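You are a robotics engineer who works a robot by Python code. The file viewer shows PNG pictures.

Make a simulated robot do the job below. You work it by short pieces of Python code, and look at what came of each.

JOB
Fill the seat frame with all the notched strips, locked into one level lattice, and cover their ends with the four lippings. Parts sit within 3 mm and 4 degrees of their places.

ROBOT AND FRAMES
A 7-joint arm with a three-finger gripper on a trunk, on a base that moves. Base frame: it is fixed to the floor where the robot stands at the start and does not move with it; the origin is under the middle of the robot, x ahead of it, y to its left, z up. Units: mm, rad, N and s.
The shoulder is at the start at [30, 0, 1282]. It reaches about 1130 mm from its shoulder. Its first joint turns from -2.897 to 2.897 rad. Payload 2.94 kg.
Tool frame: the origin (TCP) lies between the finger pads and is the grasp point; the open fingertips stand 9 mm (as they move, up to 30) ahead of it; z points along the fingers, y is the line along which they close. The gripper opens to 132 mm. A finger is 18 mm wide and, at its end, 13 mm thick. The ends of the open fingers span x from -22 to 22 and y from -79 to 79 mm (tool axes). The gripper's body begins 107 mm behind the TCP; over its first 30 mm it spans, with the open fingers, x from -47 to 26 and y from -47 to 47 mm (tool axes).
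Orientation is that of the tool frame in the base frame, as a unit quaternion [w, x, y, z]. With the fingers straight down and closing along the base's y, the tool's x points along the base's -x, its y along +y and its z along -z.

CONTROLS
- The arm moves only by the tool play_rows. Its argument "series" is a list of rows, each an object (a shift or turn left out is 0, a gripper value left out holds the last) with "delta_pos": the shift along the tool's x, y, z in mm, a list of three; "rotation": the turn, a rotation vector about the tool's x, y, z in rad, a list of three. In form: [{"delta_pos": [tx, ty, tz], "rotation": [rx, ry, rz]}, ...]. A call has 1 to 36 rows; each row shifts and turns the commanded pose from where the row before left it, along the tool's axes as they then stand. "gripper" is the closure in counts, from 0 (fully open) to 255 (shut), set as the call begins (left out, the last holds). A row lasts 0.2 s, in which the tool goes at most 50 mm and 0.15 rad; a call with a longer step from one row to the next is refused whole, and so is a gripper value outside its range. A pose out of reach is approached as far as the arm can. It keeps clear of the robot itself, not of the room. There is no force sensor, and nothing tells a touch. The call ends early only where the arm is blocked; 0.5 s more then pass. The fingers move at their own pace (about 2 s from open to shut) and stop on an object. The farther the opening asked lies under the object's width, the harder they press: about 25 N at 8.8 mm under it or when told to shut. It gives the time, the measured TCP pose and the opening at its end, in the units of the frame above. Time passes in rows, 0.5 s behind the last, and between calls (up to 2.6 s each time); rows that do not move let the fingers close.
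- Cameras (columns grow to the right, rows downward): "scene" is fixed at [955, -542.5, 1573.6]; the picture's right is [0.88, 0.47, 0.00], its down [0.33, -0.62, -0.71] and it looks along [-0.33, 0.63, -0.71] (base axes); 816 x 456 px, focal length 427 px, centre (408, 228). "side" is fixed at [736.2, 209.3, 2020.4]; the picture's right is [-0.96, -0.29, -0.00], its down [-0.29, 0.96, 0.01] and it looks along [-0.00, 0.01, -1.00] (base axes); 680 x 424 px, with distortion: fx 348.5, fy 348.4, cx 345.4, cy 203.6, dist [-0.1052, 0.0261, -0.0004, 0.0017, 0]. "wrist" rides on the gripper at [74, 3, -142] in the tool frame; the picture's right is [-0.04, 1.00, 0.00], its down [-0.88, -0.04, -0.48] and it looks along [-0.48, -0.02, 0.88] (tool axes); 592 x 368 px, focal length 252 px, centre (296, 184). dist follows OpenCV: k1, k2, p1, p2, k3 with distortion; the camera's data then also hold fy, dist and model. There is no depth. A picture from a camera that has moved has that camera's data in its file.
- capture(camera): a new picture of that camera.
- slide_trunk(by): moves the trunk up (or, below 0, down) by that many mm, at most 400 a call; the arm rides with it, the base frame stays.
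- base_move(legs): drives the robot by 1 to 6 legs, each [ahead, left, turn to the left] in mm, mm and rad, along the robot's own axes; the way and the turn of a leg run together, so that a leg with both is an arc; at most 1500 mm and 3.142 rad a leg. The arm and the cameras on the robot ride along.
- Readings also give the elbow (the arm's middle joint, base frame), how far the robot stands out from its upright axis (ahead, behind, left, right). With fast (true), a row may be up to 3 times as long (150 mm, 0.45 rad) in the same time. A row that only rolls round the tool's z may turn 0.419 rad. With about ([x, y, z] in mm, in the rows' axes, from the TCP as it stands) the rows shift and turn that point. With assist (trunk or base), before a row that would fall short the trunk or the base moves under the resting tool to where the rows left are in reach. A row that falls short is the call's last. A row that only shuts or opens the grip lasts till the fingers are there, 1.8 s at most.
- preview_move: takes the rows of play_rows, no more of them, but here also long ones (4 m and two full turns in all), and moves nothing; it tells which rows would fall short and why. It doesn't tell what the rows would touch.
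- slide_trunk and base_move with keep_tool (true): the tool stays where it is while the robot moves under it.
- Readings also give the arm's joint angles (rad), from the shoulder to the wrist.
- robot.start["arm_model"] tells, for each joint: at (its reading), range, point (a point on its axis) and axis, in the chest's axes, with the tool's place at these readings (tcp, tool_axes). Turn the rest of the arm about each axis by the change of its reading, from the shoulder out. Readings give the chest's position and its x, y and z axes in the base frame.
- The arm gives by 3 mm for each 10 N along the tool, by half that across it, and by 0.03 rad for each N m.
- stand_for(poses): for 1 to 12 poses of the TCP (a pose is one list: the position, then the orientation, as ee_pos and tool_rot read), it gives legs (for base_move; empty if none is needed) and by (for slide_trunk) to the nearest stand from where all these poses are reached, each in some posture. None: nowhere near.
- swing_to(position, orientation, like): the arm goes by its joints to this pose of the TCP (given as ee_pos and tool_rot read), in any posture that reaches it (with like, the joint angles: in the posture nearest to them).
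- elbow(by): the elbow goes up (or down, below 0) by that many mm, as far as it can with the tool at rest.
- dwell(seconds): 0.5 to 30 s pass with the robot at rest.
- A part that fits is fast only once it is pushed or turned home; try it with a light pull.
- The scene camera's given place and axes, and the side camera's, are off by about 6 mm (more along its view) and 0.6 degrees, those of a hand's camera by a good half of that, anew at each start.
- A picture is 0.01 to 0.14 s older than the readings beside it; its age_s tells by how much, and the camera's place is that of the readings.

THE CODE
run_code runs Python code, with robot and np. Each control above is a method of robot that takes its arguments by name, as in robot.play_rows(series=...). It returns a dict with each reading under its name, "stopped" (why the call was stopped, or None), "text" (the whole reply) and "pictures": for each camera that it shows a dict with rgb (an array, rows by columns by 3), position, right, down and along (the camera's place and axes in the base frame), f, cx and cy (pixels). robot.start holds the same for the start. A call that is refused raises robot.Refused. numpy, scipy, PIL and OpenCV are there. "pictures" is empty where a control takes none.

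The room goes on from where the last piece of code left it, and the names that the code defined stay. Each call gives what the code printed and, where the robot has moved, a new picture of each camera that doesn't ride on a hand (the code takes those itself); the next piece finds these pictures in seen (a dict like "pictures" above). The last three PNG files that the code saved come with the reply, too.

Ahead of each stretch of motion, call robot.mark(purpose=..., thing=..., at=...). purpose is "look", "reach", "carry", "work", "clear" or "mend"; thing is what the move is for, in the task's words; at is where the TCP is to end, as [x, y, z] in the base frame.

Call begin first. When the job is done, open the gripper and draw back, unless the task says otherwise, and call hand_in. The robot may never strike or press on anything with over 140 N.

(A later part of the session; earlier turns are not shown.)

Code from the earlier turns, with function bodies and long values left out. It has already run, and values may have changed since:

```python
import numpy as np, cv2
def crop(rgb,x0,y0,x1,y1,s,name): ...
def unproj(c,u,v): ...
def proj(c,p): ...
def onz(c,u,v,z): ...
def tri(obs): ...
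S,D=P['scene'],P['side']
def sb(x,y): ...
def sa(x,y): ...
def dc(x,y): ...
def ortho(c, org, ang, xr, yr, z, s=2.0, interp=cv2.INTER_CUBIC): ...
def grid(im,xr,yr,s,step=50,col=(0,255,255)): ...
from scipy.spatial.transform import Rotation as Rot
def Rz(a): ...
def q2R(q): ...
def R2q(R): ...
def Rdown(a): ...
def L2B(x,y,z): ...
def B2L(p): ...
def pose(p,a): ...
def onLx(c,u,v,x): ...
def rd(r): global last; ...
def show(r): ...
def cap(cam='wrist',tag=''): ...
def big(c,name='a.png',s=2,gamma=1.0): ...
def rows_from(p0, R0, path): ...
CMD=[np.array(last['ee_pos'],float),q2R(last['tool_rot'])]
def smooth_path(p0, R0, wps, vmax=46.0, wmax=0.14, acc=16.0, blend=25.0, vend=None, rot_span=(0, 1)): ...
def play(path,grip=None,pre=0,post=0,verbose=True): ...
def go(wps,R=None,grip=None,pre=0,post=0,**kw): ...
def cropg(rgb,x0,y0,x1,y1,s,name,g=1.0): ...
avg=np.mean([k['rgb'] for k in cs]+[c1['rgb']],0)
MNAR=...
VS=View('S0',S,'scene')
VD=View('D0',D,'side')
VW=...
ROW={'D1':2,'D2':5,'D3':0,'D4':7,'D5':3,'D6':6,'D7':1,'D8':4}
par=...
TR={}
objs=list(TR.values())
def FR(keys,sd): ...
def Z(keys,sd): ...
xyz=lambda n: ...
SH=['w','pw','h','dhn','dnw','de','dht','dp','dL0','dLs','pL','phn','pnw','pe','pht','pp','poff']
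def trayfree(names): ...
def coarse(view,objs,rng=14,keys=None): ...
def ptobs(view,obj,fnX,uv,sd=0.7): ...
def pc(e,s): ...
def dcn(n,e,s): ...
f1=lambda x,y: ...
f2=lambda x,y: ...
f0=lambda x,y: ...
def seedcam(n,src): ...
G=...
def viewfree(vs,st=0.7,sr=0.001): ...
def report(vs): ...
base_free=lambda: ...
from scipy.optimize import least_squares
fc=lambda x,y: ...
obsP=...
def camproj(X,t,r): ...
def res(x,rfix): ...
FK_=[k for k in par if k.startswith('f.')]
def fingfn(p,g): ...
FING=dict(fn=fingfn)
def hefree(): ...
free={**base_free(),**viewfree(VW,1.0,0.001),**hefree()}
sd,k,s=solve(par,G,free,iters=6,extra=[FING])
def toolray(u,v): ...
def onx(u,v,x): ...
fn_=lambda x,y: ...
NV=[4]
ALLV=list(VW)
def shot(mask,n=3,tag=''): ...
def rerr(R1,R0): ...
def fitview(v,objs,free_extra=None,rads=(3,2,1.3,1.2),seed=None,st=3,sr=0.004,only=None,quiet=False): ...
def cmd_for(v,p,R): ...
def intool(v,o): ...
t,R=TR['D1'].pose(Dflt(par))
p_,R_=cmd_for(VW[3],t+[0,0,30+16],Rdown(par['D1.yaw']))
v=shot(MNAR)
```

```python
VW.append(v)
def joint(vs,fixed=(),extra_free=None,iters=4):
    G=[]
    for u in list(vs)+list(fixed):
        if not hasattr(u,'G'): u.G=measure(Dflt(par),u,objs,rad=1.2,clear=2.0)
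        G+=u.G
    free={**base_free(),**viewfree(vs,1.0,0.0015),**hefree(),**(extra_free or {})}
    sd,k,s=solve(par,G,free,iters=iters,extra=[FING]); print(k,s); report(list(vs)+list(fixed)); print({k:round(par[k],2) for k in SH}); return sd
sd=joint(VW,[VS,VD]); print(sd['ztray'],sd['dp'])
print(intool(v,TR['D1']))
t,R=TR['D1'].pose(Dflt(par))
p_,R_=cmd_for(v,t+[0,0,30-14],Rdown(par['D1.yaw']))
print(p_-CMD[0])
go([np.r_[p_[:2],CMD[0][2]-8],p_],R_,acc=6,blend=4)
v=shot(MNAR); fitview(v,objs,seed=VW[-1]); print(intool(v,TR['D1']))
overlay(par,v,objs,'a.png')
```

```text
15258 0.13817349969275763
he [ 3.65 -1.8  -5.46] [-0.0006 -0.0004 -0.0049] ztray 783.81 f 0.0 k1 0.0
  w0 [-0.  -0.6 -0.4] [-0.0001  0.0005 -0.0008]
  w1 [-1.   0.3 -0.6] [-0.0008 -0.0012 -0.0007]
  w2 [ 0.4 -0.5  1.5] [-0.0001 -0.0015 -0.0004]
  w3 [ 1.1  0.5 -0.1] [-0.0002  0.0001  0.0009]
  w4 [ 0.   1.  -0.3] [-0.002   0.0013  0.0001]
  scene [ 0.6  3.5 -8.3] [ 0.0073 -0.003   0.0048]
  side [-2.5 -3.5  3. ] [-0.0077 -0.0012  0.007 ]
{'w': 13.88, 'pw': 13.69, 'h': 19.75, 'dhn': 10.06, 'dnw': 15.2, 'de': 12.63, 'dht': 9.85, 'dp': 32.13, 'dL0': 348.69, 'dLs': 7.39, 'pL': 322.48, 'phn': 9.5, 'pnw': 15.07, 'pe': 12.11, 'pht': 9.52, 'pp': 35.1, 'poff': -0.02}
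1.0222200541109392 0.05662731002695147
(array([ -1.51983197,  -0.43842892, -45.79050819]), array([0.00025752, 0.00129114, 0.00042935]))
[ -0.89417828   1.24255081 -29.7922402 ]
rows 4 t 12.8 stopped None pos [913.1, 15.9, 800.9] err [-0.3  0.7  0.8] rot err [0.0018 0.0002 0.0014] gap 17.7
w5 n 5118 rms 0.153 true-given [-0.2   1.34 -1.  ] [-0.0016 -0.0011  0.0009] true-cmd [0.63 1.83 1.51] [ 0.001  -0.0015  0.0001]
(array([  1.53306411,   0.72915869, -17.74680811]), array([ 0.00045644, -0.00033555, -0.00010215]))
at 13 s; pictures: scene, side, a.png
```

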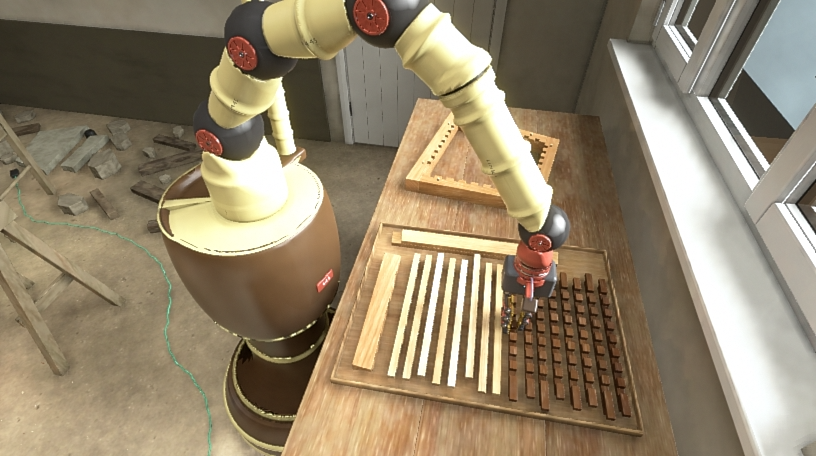

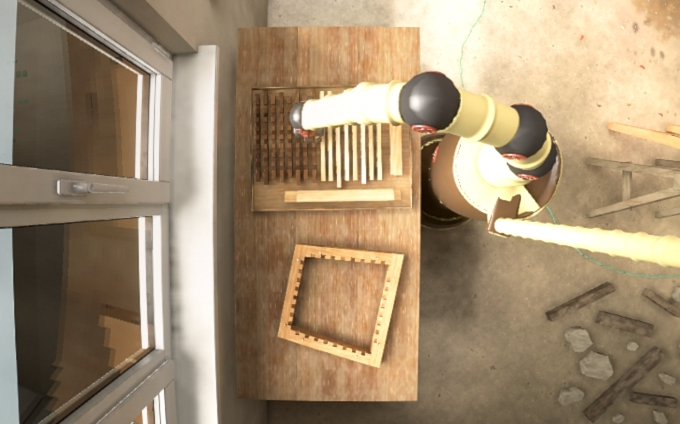

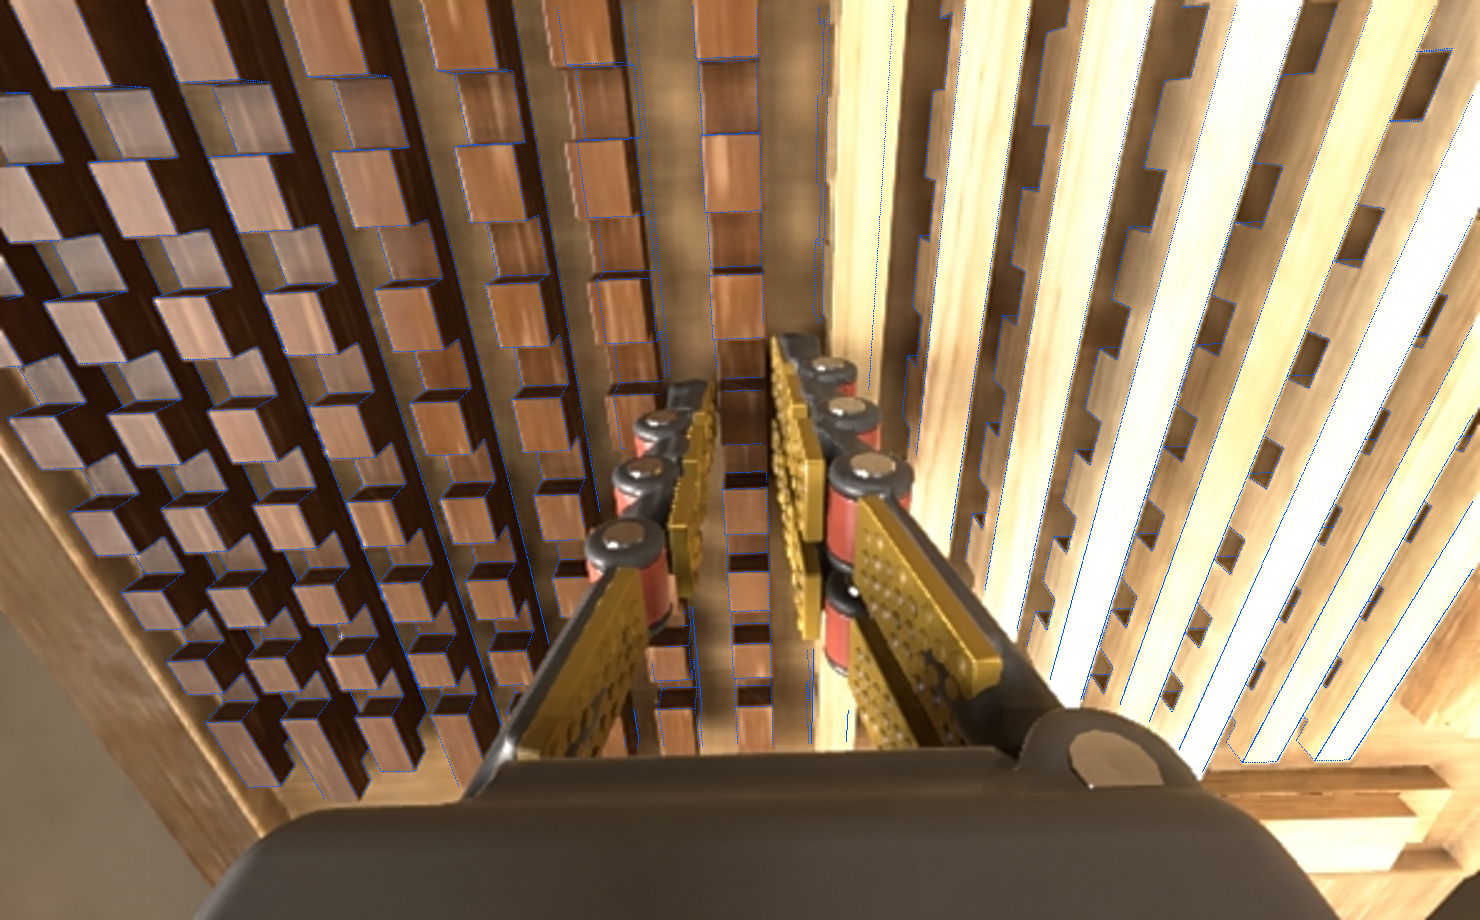

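```python
import copy
def clone(o,name,**kw):
    n=Obj(name,o.shape,held=o.held,zkey=o.zkey,parent=o.parent)
    for k in ('x','y','z','yaw','roll','pitch'): par[name+'.'+k]=par.get(o.name+'.'+k,0.0)
    return n
def posefree(o,sxy=3,sz=0.01,syaw=0.02,sroll=1e-4,spitch=1e-4):
    n=o.name
    return {**FR([n+'.x',n+'.y'],sxy),**FR([n+'.yaw'],syaw),**FR([n+'.z'],sz),**FR([n+'.roll'],sroll),**FR([n+'.pitch'],spitch)}
def showo(o):
    n=o.name; print(n,'L',B2L([par[n+'.x'],par[n+'.y'],par.get(n+'.z',0)]).round(2),'yaw %.2f roll %.2f pitch %.2f'%tuple(np.degrees([par[n+'.yaw'],par.get(n+'.roll',0),par.get(n+'.pitch',0)])))
CUR=dict(TR)
for n,dx in (('D2',2.3),('P8',-2.5)):
    CUR[n]=clone(TR[n],n+'a'); d=L2B(dx,0,0); par[n+'a.x']+=d[0]; par[n+'a.y']+=d[1]
fe={}
for n in ('D2','P8'): fe.update(posefree(CUR[n],3,2,0.02,0.2,0.02))
fitview(v,list(CUR.values()),fe,rads=(3,3,2,1.3,1.2))
for n in ('D2','P8'): showo(TR[n]); showo(CUR[n])
overlay(par,v,list(CUR.values()),'a.png',s=6,roi=(190,0,420,200),gamma=0.8)
cropg(v.img,240,120,360,220,12,'b.png',0.7)
```

```text
w5 n 5370 rms 0.153 true-given [-0.2   1.34 -1.  ] [-0.0016 -0.0011  0.0009] true-cmd [0.64 1.83 1.51] [ 0.001  -0.0015  0.0001]
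D2 L [ 904.35 -267.58    0.  ] yaw -71.72 roll 0.00 pitch 0.00
D2a L [ 9.0711e+02 -2.6737e+02 -5.1000e-01] yaw -71.26 roll -0.59 pitch 0.17
P8 L [ 846.11 -267.95    0.  ] yaw -71.75 roll 0.00 pitch 0.00
P8a L [ 8.4349e+02 -2.6797e+02  2.9000e-01] yaw -71.70 roll 0.58 pitch -0.03
at 13 s; pictures: a.png, b.png
```

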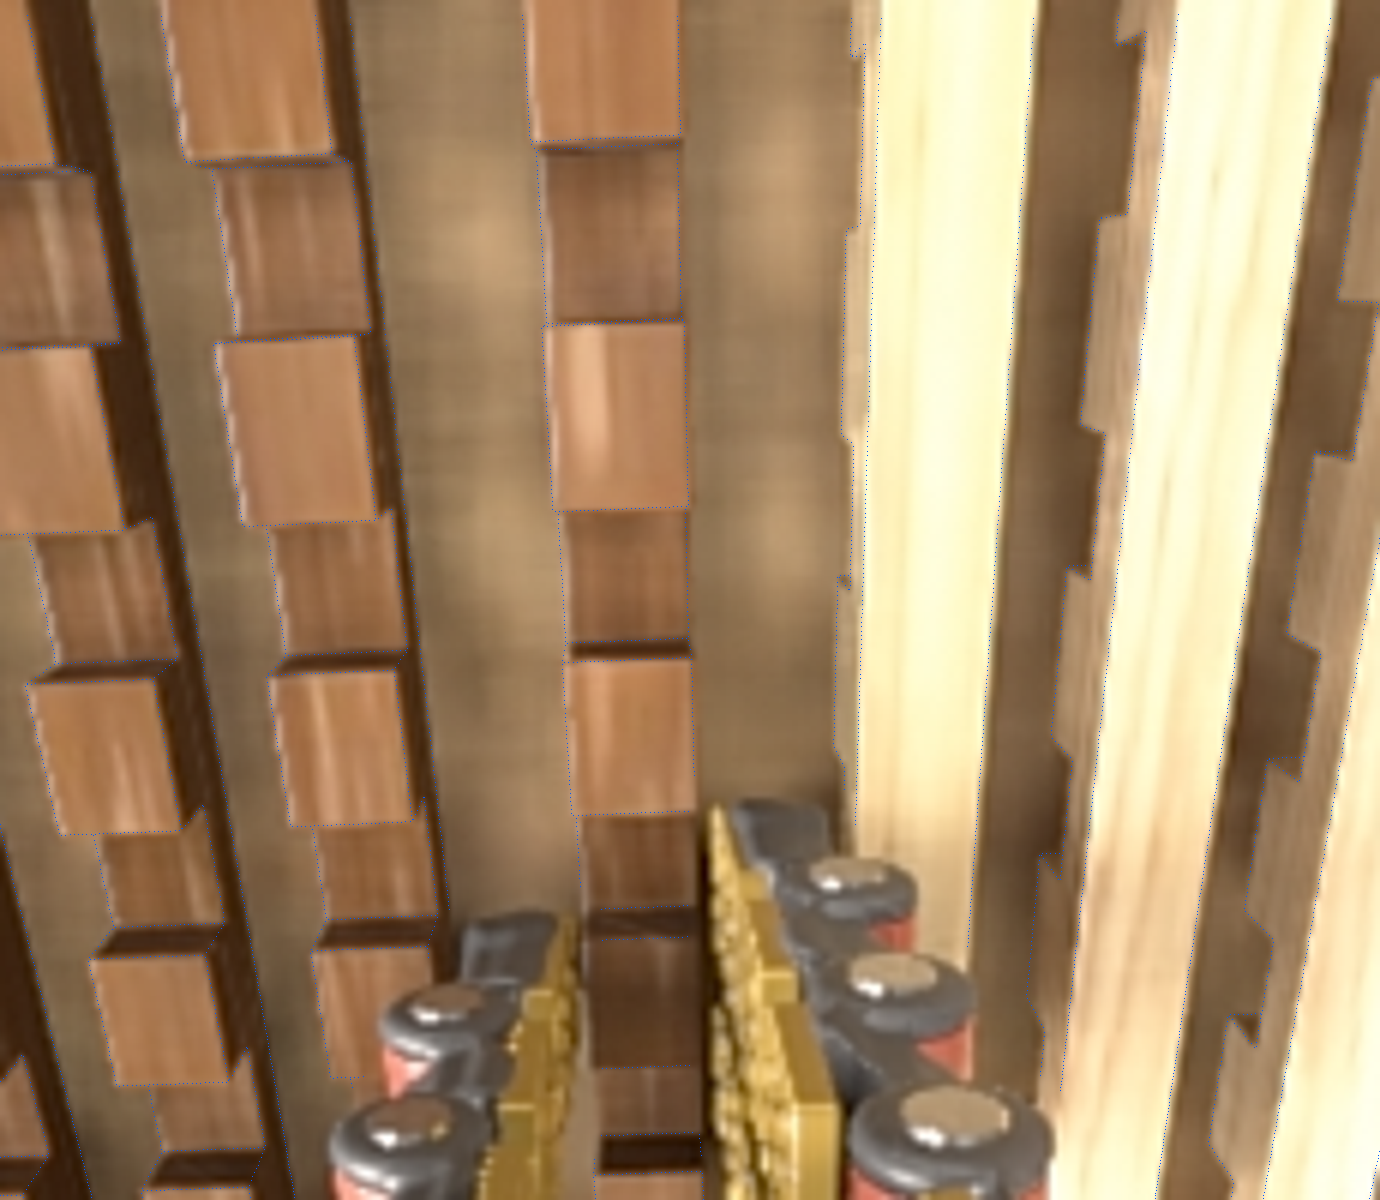

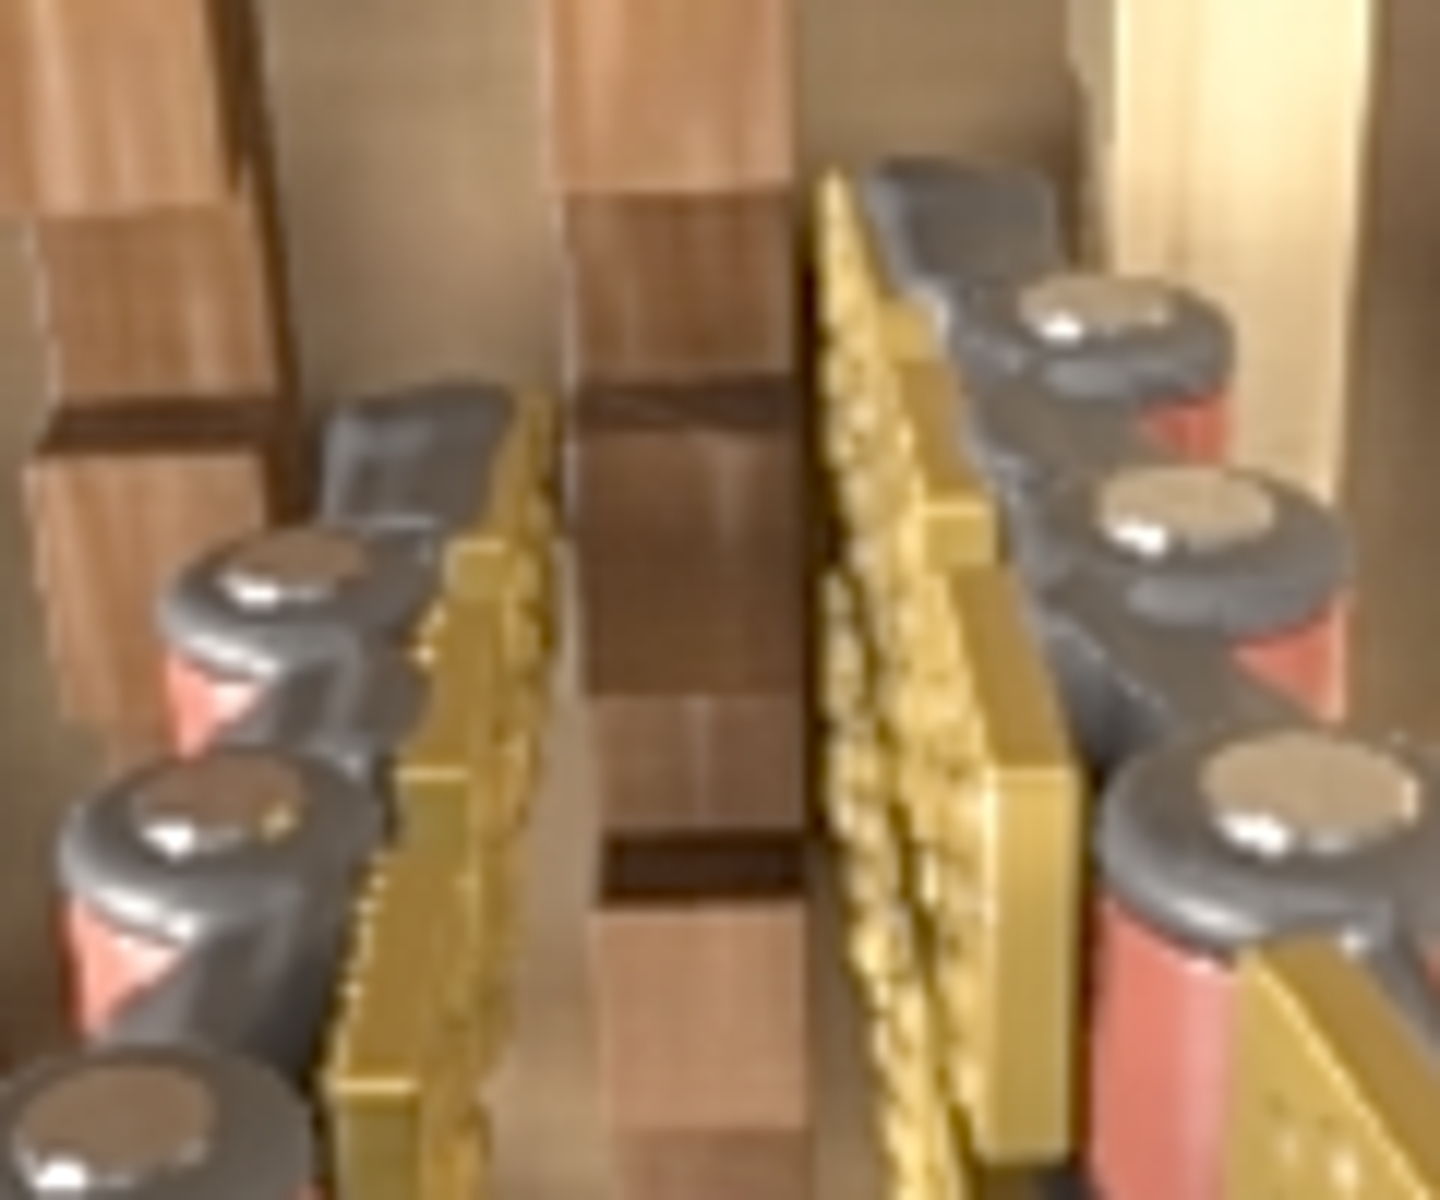

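```python
VW.append(v)
def triV(obs):
    A=np.zeros((3,3)); b=np.zeros(3); p=Dflt(par)
    for vv,u_,v_ in obs:
        C,d=vv.ray(p,u_,v_); d/=np.linalg.norm(d); M=np.eye(3)-np.outer(d,d); A+=M; b+=M@C
    X=np.linalg.solve(A,b); return X,[np.round(vv.proj(p,X)-[u_,v_],1) for vv,u_,v_ in obs]
def onZ(vv,u_,v_,z):
    C,d=vv.ray(Dflt(par),u_,v_); return C+d*(z-C[2])/d[2]
cor=[]
for n,(a,b) in dict(f1=[sb(110,620),dc(697,738)],f2=[sb(1055,795),dc(265,696)],f3=[sb(1188,347),dc(191,1066)],f4=[sb(435,146),dc(600,1191)],
  l1=[sa(130,657),dc(680,85)],l2=[sa(322,224),dc(642,417)],l3=[sa(328,119),dc(659,519)],l4=[sa(880,186),dc(267,527)],l5=[sa(952,210),dc(218,528)],t3=[sa(1143,203),dc(88,563)],tab=[(S,418,98.5),(D,417,401)]).items():
    X,r=triV([(VS,*a[1:]),(VD,*b[1:])]); print(n,X.round(1),r); cor.append(X)
FC=np.mean(cor[:4],0); print(FC, np.degrees(np.arctan2(*((cor[1]+cor[2]-cor[0]-cor[3])[[1,0]]))),np.linalg.norm(cor[0]-cor[3]),np.linalg.norm(cor[1]-cor[2]),np.linalg.norm(cor[1]+cor[2]-cor[0]-cor[3])/2)
```

```text
f1 [485.9 322.8 802.6] [array([-0.3, -0.1]), array([-0.3,  0. ])]
f2 [859.9 399.6 804.2] [array([-0.3, -0. ]), array([-0.3, -0. ])]
f3 [827.1 739.  803.9] [array([-0.1, -0. ]), array([-0.1, -0. ])]
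f4 [444.8 740.3 803.6] [array([-0.5, -0.1]), array([-0.5, -0. ])]
l1 [ 668.3 -228.7  790.6] [array([0.1, 0. ]), array([ 0., -0.])]
l2 [613.1  65.5 788.1] [array([0.3, 0.1]), array([ 0.2, -0. ])]
l3 [571.9 147.5 787.2] [array([0.2, 0. ]), array([ 0.2, -0. ])]
l4 [902.7 257.4 789.6] [array([0.1, 0. ]), array([0., 0.])]
l5 [946.8 271.9 776.6] [array([-0.1, -0. ]), array([-0., -0.])]
t3 [1051.   337.4  774.6] [array([0., 0.]), array([0., 0.])]
tab [253.9 852.4 749.4] [array([-0.6, -0.1]), array([-0.6,  0. ])]
[654.38833859 550.40531203 803.56019554] 5.69949459090214 419.47115895800647 341.0049489949014 380.0327602349567
at 13 s; pictures: none, as the robot has not moved
```

```python
FA=np.radians(5.7)
def F2B(x,y,z): return np.array([FC[0],FC[1],0])+Rz(FA)@np.array([x,y,z],float)
r=play([],grip=255,pre=1)
vg=shot(MNAR,tag='grip D1')
robot.mark(purpose='carry',thing='dark notched strip',at=[float(a) for a in F2B(-1.5*35.1,0,821)])
p0=CMD[0].copy()
r=go([p0+[0,0,75],F2B(-30,-100,935)],Rdown(FA-np.pi/2),blend=40,rot_span=(0.15,1))
v=shot(MNAR,tag='frame1'); big(dict(rgb=v.img.astype(np.uint8)),'a.png',2.5); big(dict(rgb=vg.img.astype(np.uint8)),'b.png',2.5)
```

```text
rows 1 t 13.8 stopped None pos [914.2, 15.1, 801.9] err [ 0.8 -0.1  1.8] rot err [0.0002 0.0013 0.0014] gap 13.9
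rows 15 t 17.4 stopped None pos [636.6, 446.6, 932.2] err [ 2.1 -1.3 -2.8] rot err [-0.0043  0.0012  0.0024] gap 13.9
at 17 s; pictures: scene, side, a.png, b.png
```

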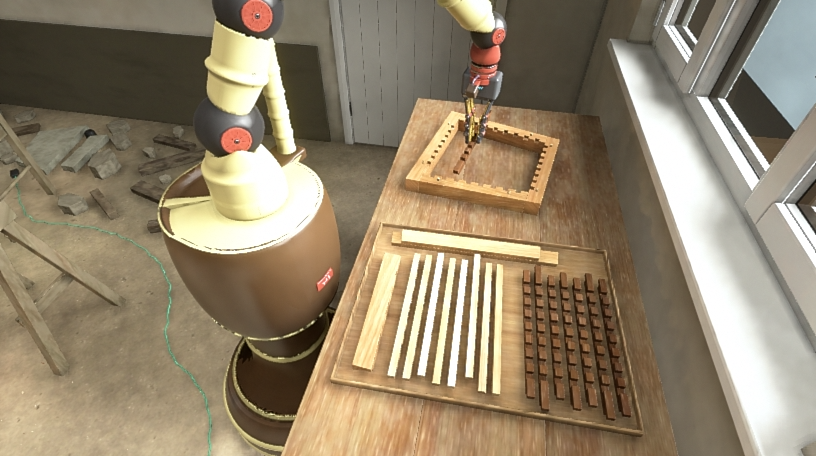

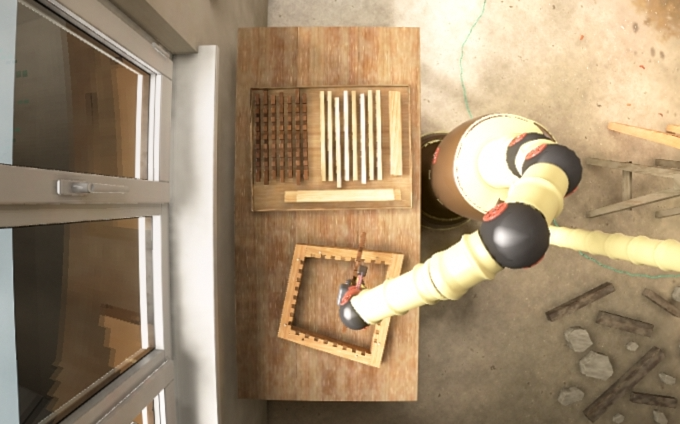

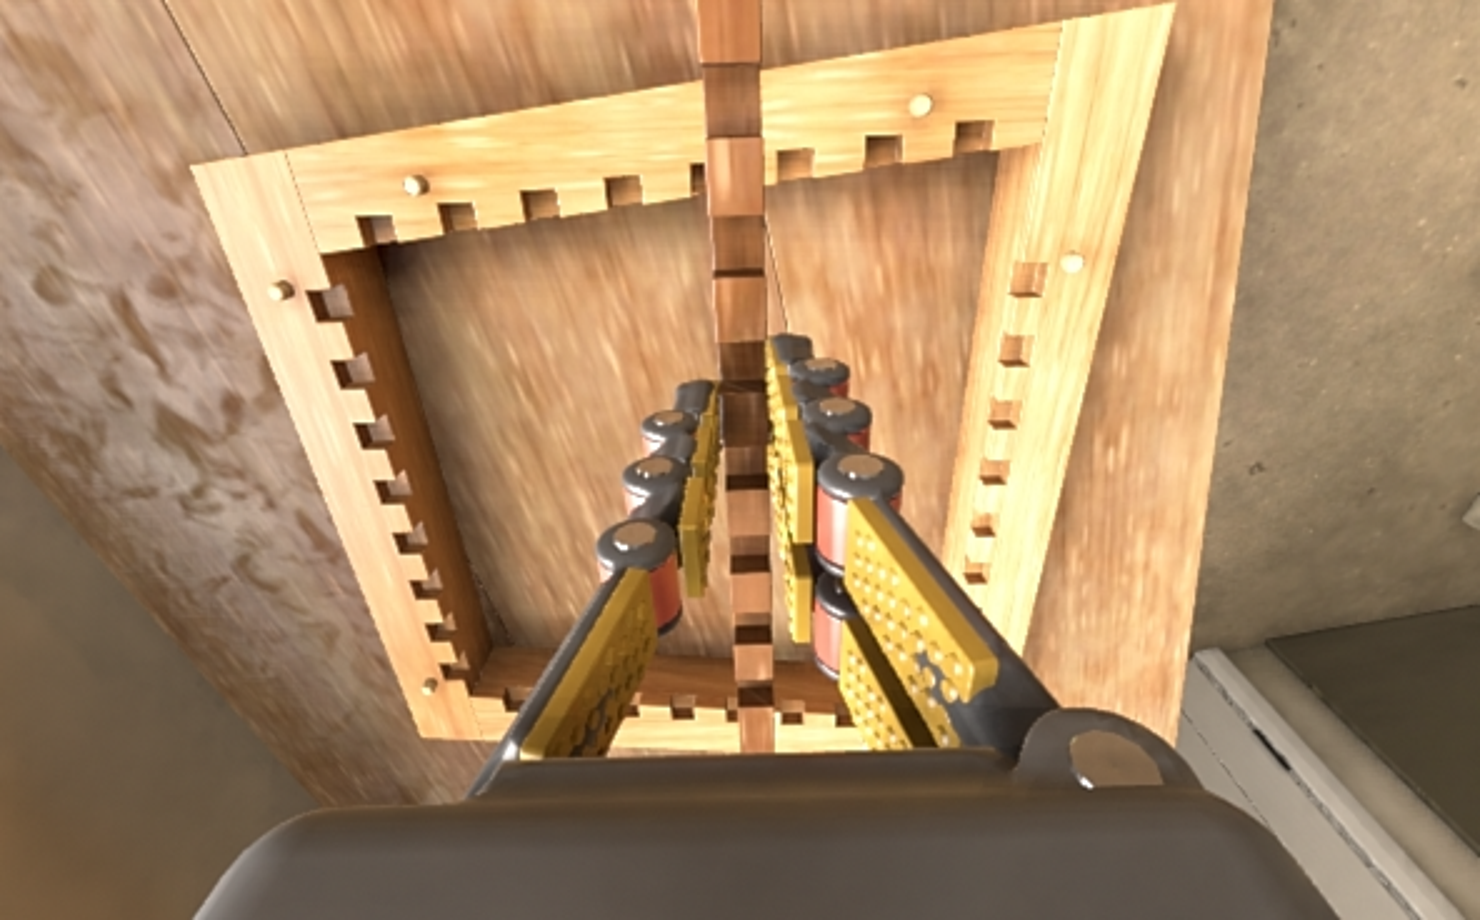

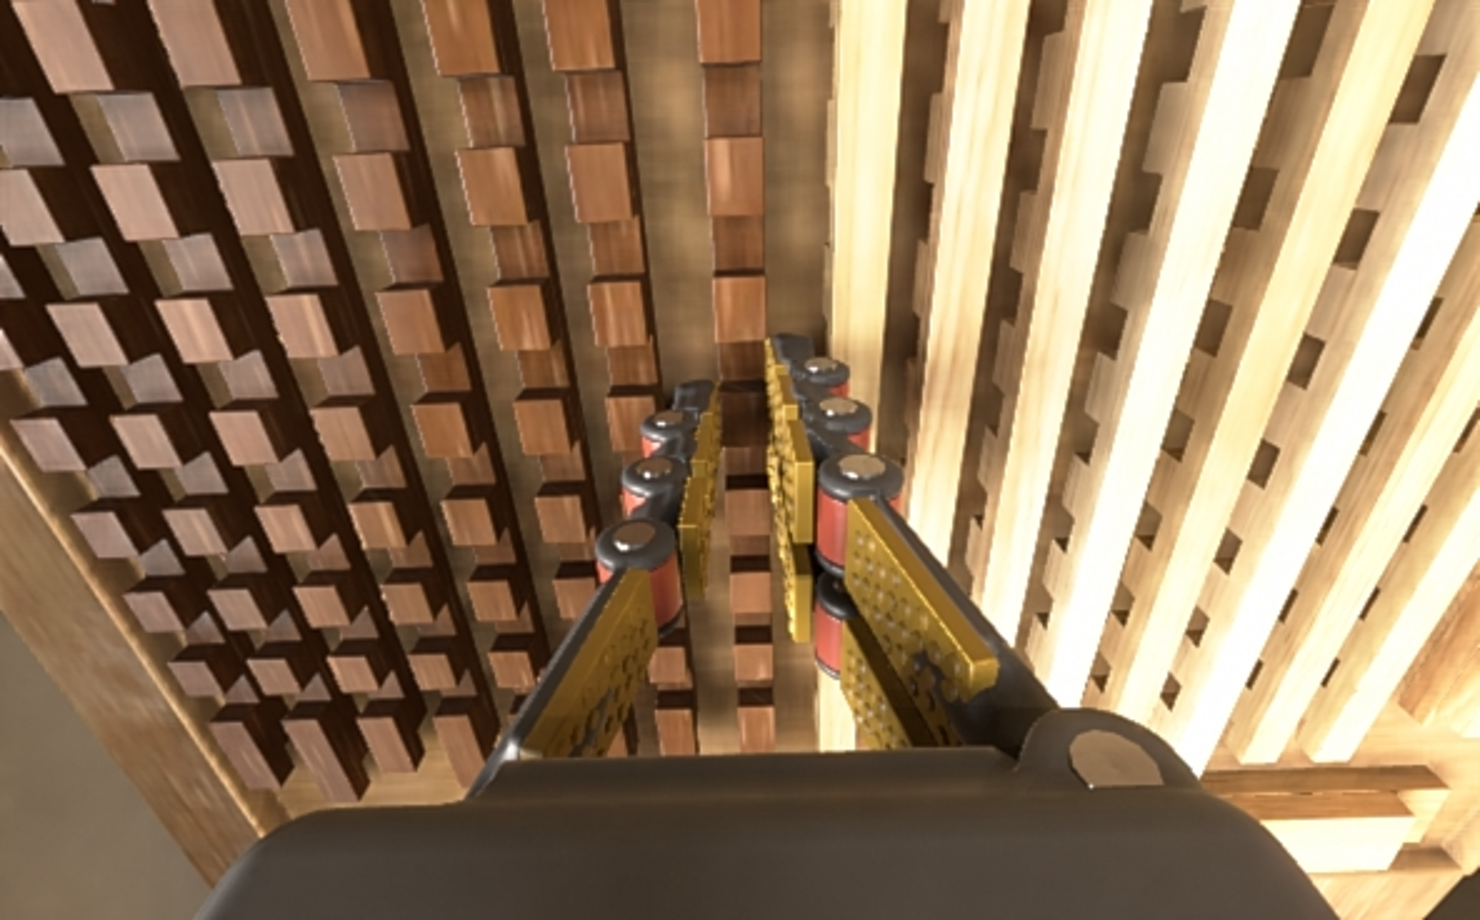

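```python
def frame_shape(p,sol):
    Di,Do,Wi,Wo,sl=p['Di'],p['Do'],p['Wi'],p['Wo'],p['sl']; Wp,Dp=p['Wp'],p['Dp']; H=p['FH']; d=p['pkd']; a=p['pkw']/2; b=p['pkw2']/2
    xk=K8*p['pp']; yk=K8*p['dp']; wi=lambda x:Wi-sl*x; wo=lambda x:Wo-sl*x
    if sol:
        S_=[]
        for s in (1,-1):
            S_.append(prism([(-Di,s*wi(-Di)),(Di,s*wi(Di)),(Di,s*wo(Di)),(-Di,s*wo(-Di))],-H,-d))
            xs=np.r_[-Di,np.stack([xk-a,xk+a],1).ravel(),Di]
            for j in range(len(xs)-1):
                x0,x1=xs[j]-.05,xs[j+1]+.05
                if j%2==0: S_.append(prism([(x0+.05,s*wi(x0)),(x1-.05,s*wi(x1)),(x1-.05,s*wo(x1)),(x0+.05,s*wo(x0))],-d-1,0))
                else: y=Wp-sl*(x0+x1)/2; S_.append(prism([(x0-1,s*y),(x1+1,s*y),(x1+1,s*wo(x1+1)),(x0-1,s*wo(x0-1))],-d-1,0))
            S_.append(prism([(s*Di,-wo(s*Di)),(s*Do,-wo(s*Do)),(s*Do,wo(s*Do)),(s*Di,wo(s*Di))],-H,-d))
            S_.append(prism([(s*Dp,-wo(s*Dp)),(s*Do,-wo(s*Do)),(s*Do,wo(s*Do)),(s*Dp,wo(s*Dp))],-d-1,0))
            ys=np.r_[-wo(s*Dp)+.5,np.stack([yk-b,yk+b],1).ravel(),wo(s*Dp)-.5].reshape(-1,2)
            for y0,y1 in ys: S_.append(box(s*Di,s*(Dp+1),y0,y1,-d-1,0))
        return S_
    E=[]
    def loop(P_,z,close=True):
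        for i in range(len(P_)-(0 if close else 1)): q=P_[(i+1)%len(P_)]; E.append(((P_[i][0],P_[i][1],z),(q[0],q[1],z)))
    def vert(P_,z0,z1):
        for x,y in P_: E.append(((x,y,z0),(x,y,z1)))
    out=[(-Do,-wo(-Do)),(Do,-wo(Do)),(Do,wo(Do)),(-Do,wo(-Do))]; inn=[(-Di,-wi(-Di)),(Di,-wi(Di)),(Di,wi(Di)),(-Di,wi(-Di))]
    loop(out,0); loop(out,-H); vert(out,0,-H); loop(inn,-H); vert(inn,0,-H)
    for s in (1,-1):
        top=[(-Di,s*wi(-Di))]
        for x in xk:
            q=[(x-a,s*wi(x-a)),(x-a,s*(Wp-sl*x)),(x+a,s*(Wp-sl*x)),(x+a,s*wi(x+a))]; top+=q; loop(q,-d); vert(q,0,-d)
        loop(top+[(Di,s*wi(Di))],0,False)
        top=[(s*Di,-wi(s*Di))]
        for y in yk:
            q=[(s*Di,y-b),(s*Dp,y-b),(s*Dp,y+b),(s*Di,y+b)]; top+=q; loop(q,-d); vert(q,0,-d)
        loop(top+[(s*Di,wi(s*Di))],0,False)
    return np.array(E,float)
FSH=['Di','Do','Wi','Wo','sl','Wp','Dp','FH','pkd','pkw','pkw2']
par.update(Di=150.,Do=190.,Wi=150.,Wo=190.,sl=0.105,Wp=162.,Dp=162.,FH=50.,pkd=10.,pkw=15.2,pkw2=15.2)
FRM=Obj('F',frame_shape); par.update({'F.x':FC[0],'F.y':FC[1],'F.z':FC[2],'F.yaw':FA,'F.roll':0.,'F.pitch':0.})
MCL=polymask([np.array(q)/2.5 for q in [[(195,920),(260,830),(320,808),(465,797),(505,740),(600,590),(596,545),(610,522),(626,515),(622,475),(644,455),(640,420),(674,405),(676,384),(714,378),(714,440),(712,510),(702,597),(682,600),(682,625),(657,645),(612,757),(868,750),(840,682),(816,670),(812,642),(793,642),(774,480),(772,333),(812,333),(818,355),(850,365),(852,395),(872,410),(872,448),(903,465),(905,510),(1055,705),(1120,712),(1200,785),(1270,825),(1340,920)]]],dil=2)
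v.mask=MCL; vg.mask=MCL
def held(name,shape,x=0,y=0,z=-17.5,yaw=0,roll=0,pitch=0):
    o=Obj(name,shape,held=True); par.update({name+'.x':x,name+'.y':y,name+'.z':z,name+'.yaw':yaw,name+'.roll':roll,name+'.pitch':pitch}); return o
H1=held('H1',dark_shape(ROW['D1']),1.5,0,-17.7)
def heldfree(o): return posefree(o,2,2,0.02,0.05,0.02)
fitview(v,[H1],heldfree(H1),st=1e-3,sr=1e-6); print(intool(v,H1))
g=lambda x,y:(x/2.5-.5,y/2.5-.5)
ex=[ptobs(v,FRM,lambda p:[p['Do'],-(p['Wo']-p['sl']*p['Do']),0],g(191,166)),ptobs(v,FRM,lambda p:[-p['Do'],-(p['Wo']+p['sl']*p['Do']),0],g(1175,2)),ptobs(v,FRM,lambda p:[p['Do'],(p['Wo']-p['sl']*p['Do']),0],g(419,737)),
    ptobs(v,FRM,lambda p:[p['Di'],-(p['Wi']-p['sl']*p['Di']),0],g(321,255)),ptobs(v,FRM,lambda p:[-p['Di'],-(p['Wi']+p['sl']*p['Di']),0],g(1040,142))]
solve(par,[],{**FR(['F.x','F.y','F.z'],6),**FR(['F.yaw'],0.02),**FR(['Di','Do','Wi','Wo'],2)},extra=ex)
print({k:round(par[k],3) for k in FSH+['F.x','F.y','F.z','F.yaw']})
overlay(par,v,[FRM,H1],'a.png')
```

```text
w7 n 332 rms 0.213 true-given [0. 0. 0.] [-0.  0.  0.] true-cmd [ 2.25  0.15 -2.  ] [-0.0039 -0.0034  0.0014]
(array([  0.74624971,  -0.22172554, -18.37719401]), array([-0.00153111,  0.00198172,  0.0135369 ]))
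{'Di': 149.631, 'Do': 190.097, 'Wi': 150.042, 'Wo': 189.81, 'sl': 0.105, 'Wp': 162.0, 'Dp': 162.0, 'FH': 50.0, 'pkd': 10.0, 'pkw': 15.2, 'pkw2': 15.2, 'F.x': 656.926, 'F.y': 551.102, 'F.z': 801.991, 'F.yaw': 0.098}
at 17 s; pictures: a.png
```

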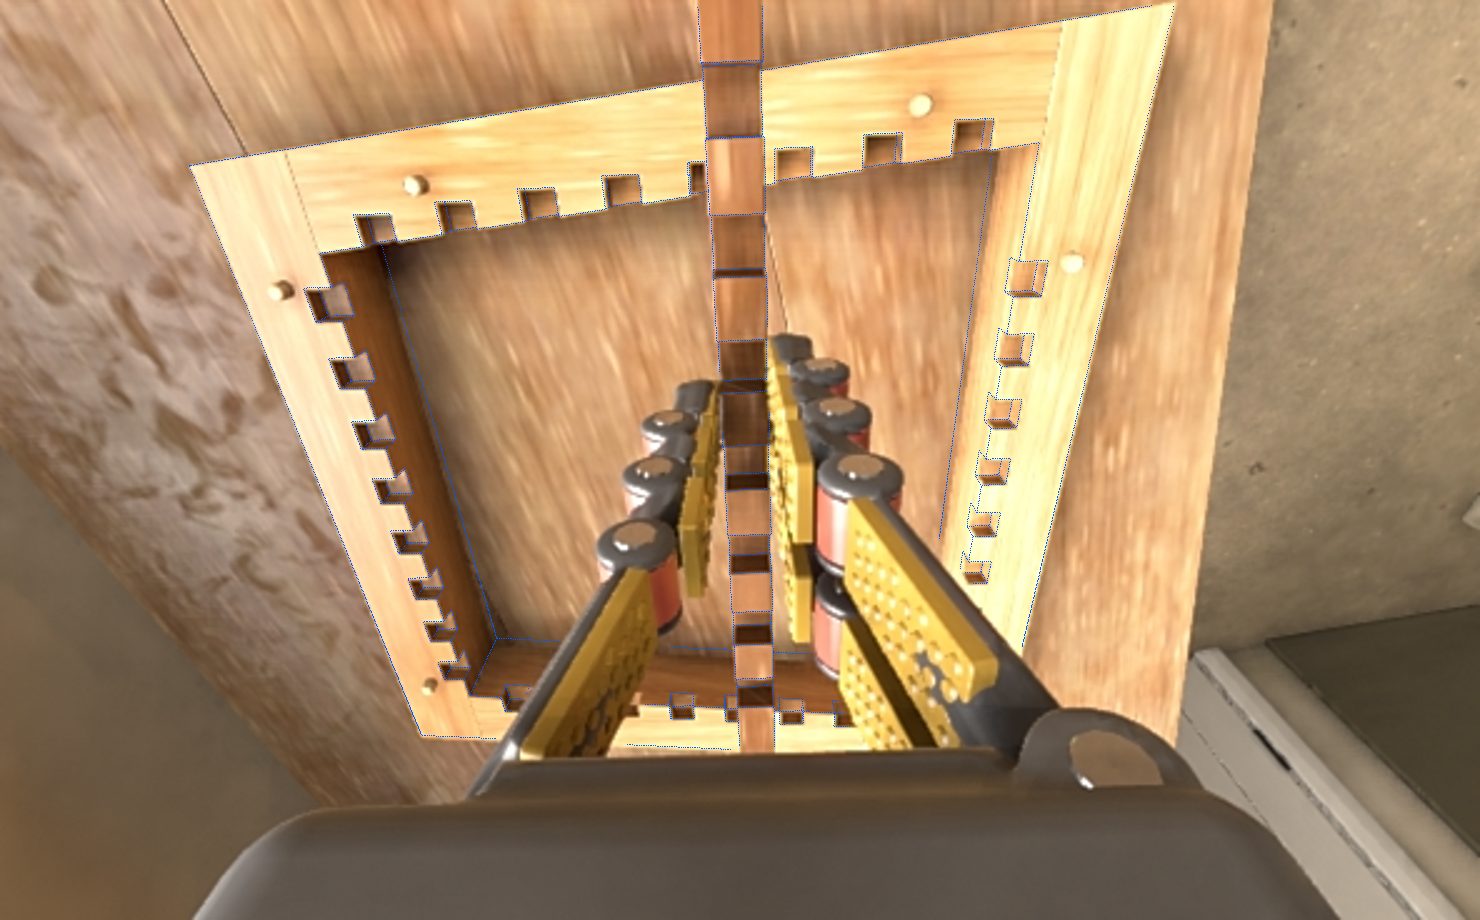

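```python
par['FH']=45.
fe={**FR(['F.x','F.y','F.z'],6),**FR(['F.yaw'],0.02),**FR([k for k in FSH if k!='sl'],2),**FR(['sl'],0.01),**heldfree(H1)}
fitview(v,[FRM,H1],fe,st=1,sr=0.003,rads=(2.5,2,1.3,1.2))
print({k:round(par[k],3) for k in FSH+['F.x','F.y','F.z','F.yaw']}); print(intool(v,H1)); print({k:round(v.sd[k],4) for k in v.sd})
vF1=v; VW.append(v)
overlay(par,v,[FRM,H1],'a.png',s=7,roi=(100,30,320,170))
overlay(par,v,[FRM,H1],'b.png',s=7,roi=(270,10,480,160),gamma=1.5)
overlay(par,v,[FRM,H1],'c.png',s=7,roi=(140,190,360,310))
```

```text
w7 n 1429 rms 0.191 true-given [ 0.02 -0.    0.01] [-0.0026  0.0018 -0.    ] true-cmd [ 2.27  0.14 -1.98] [-0.0065 -0.0016  0.0014]
{'Di': 150.978, 'Do': 190.414, 'Wi': 150.648, 'Wo': 190.496, 'sl': 0.105, 'Wp': 162.271, 'Dp': 162.22, 'FH': 45.456, 'pkd': 10.367, 'pkw': 14.945, 'pkw2': 15.294, 'F.x': 656.272, 'F.y': 551.237, 'F.z': 801.474, 'F.yaw': 0.098}
(array([  0.73157331,  -0.24087415, -18.43038662]), array([-0.00144726,  0.00235485,  0.01601506]))
{'w7.tx': np.float64(0.9864), 'w7.ty': np.float64(0.9864), 'w7.tz': np.float64(0.9864), 'w7.rx': np.float64(0.0005), 'w7.ry': np.float64(0.0006), 'w7.rz': np.float64(0.003), 'F.x': np.float64(1.0388), 'F.y': np.float64(0.9999), 'F.z': np.float64(1.0043), 'F.yaw': np.float64(0.003), 'Di': np.float64(0.1204), 'Do': np.float64(0.1353), 'Wi': np.float64(0.1237), 'Wo': np.float64(0.1364), 'Wp': np.float64(0.1424), 'Dp': np.float64(0.1373), 'FH': np.float64(0.2074), 'pkd': np.float64(0.1495), 'pkw': np.float64(0.1432), 'pkw2': np.float64(0.1826), 'sl': np.float64(0.0004), 'H1.x': np.float64(0.1085), 'H1.y': np.float64(0.0395), 'H1.yaw': np.float64(0.0005), 'H1.z': np.float64(0.2947), 'H1.roll': np.float64(0.0059), 'H1.pitch': np.float64(0.0023)}
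at 17 s; pictures: a.png, b.png, c.png
```

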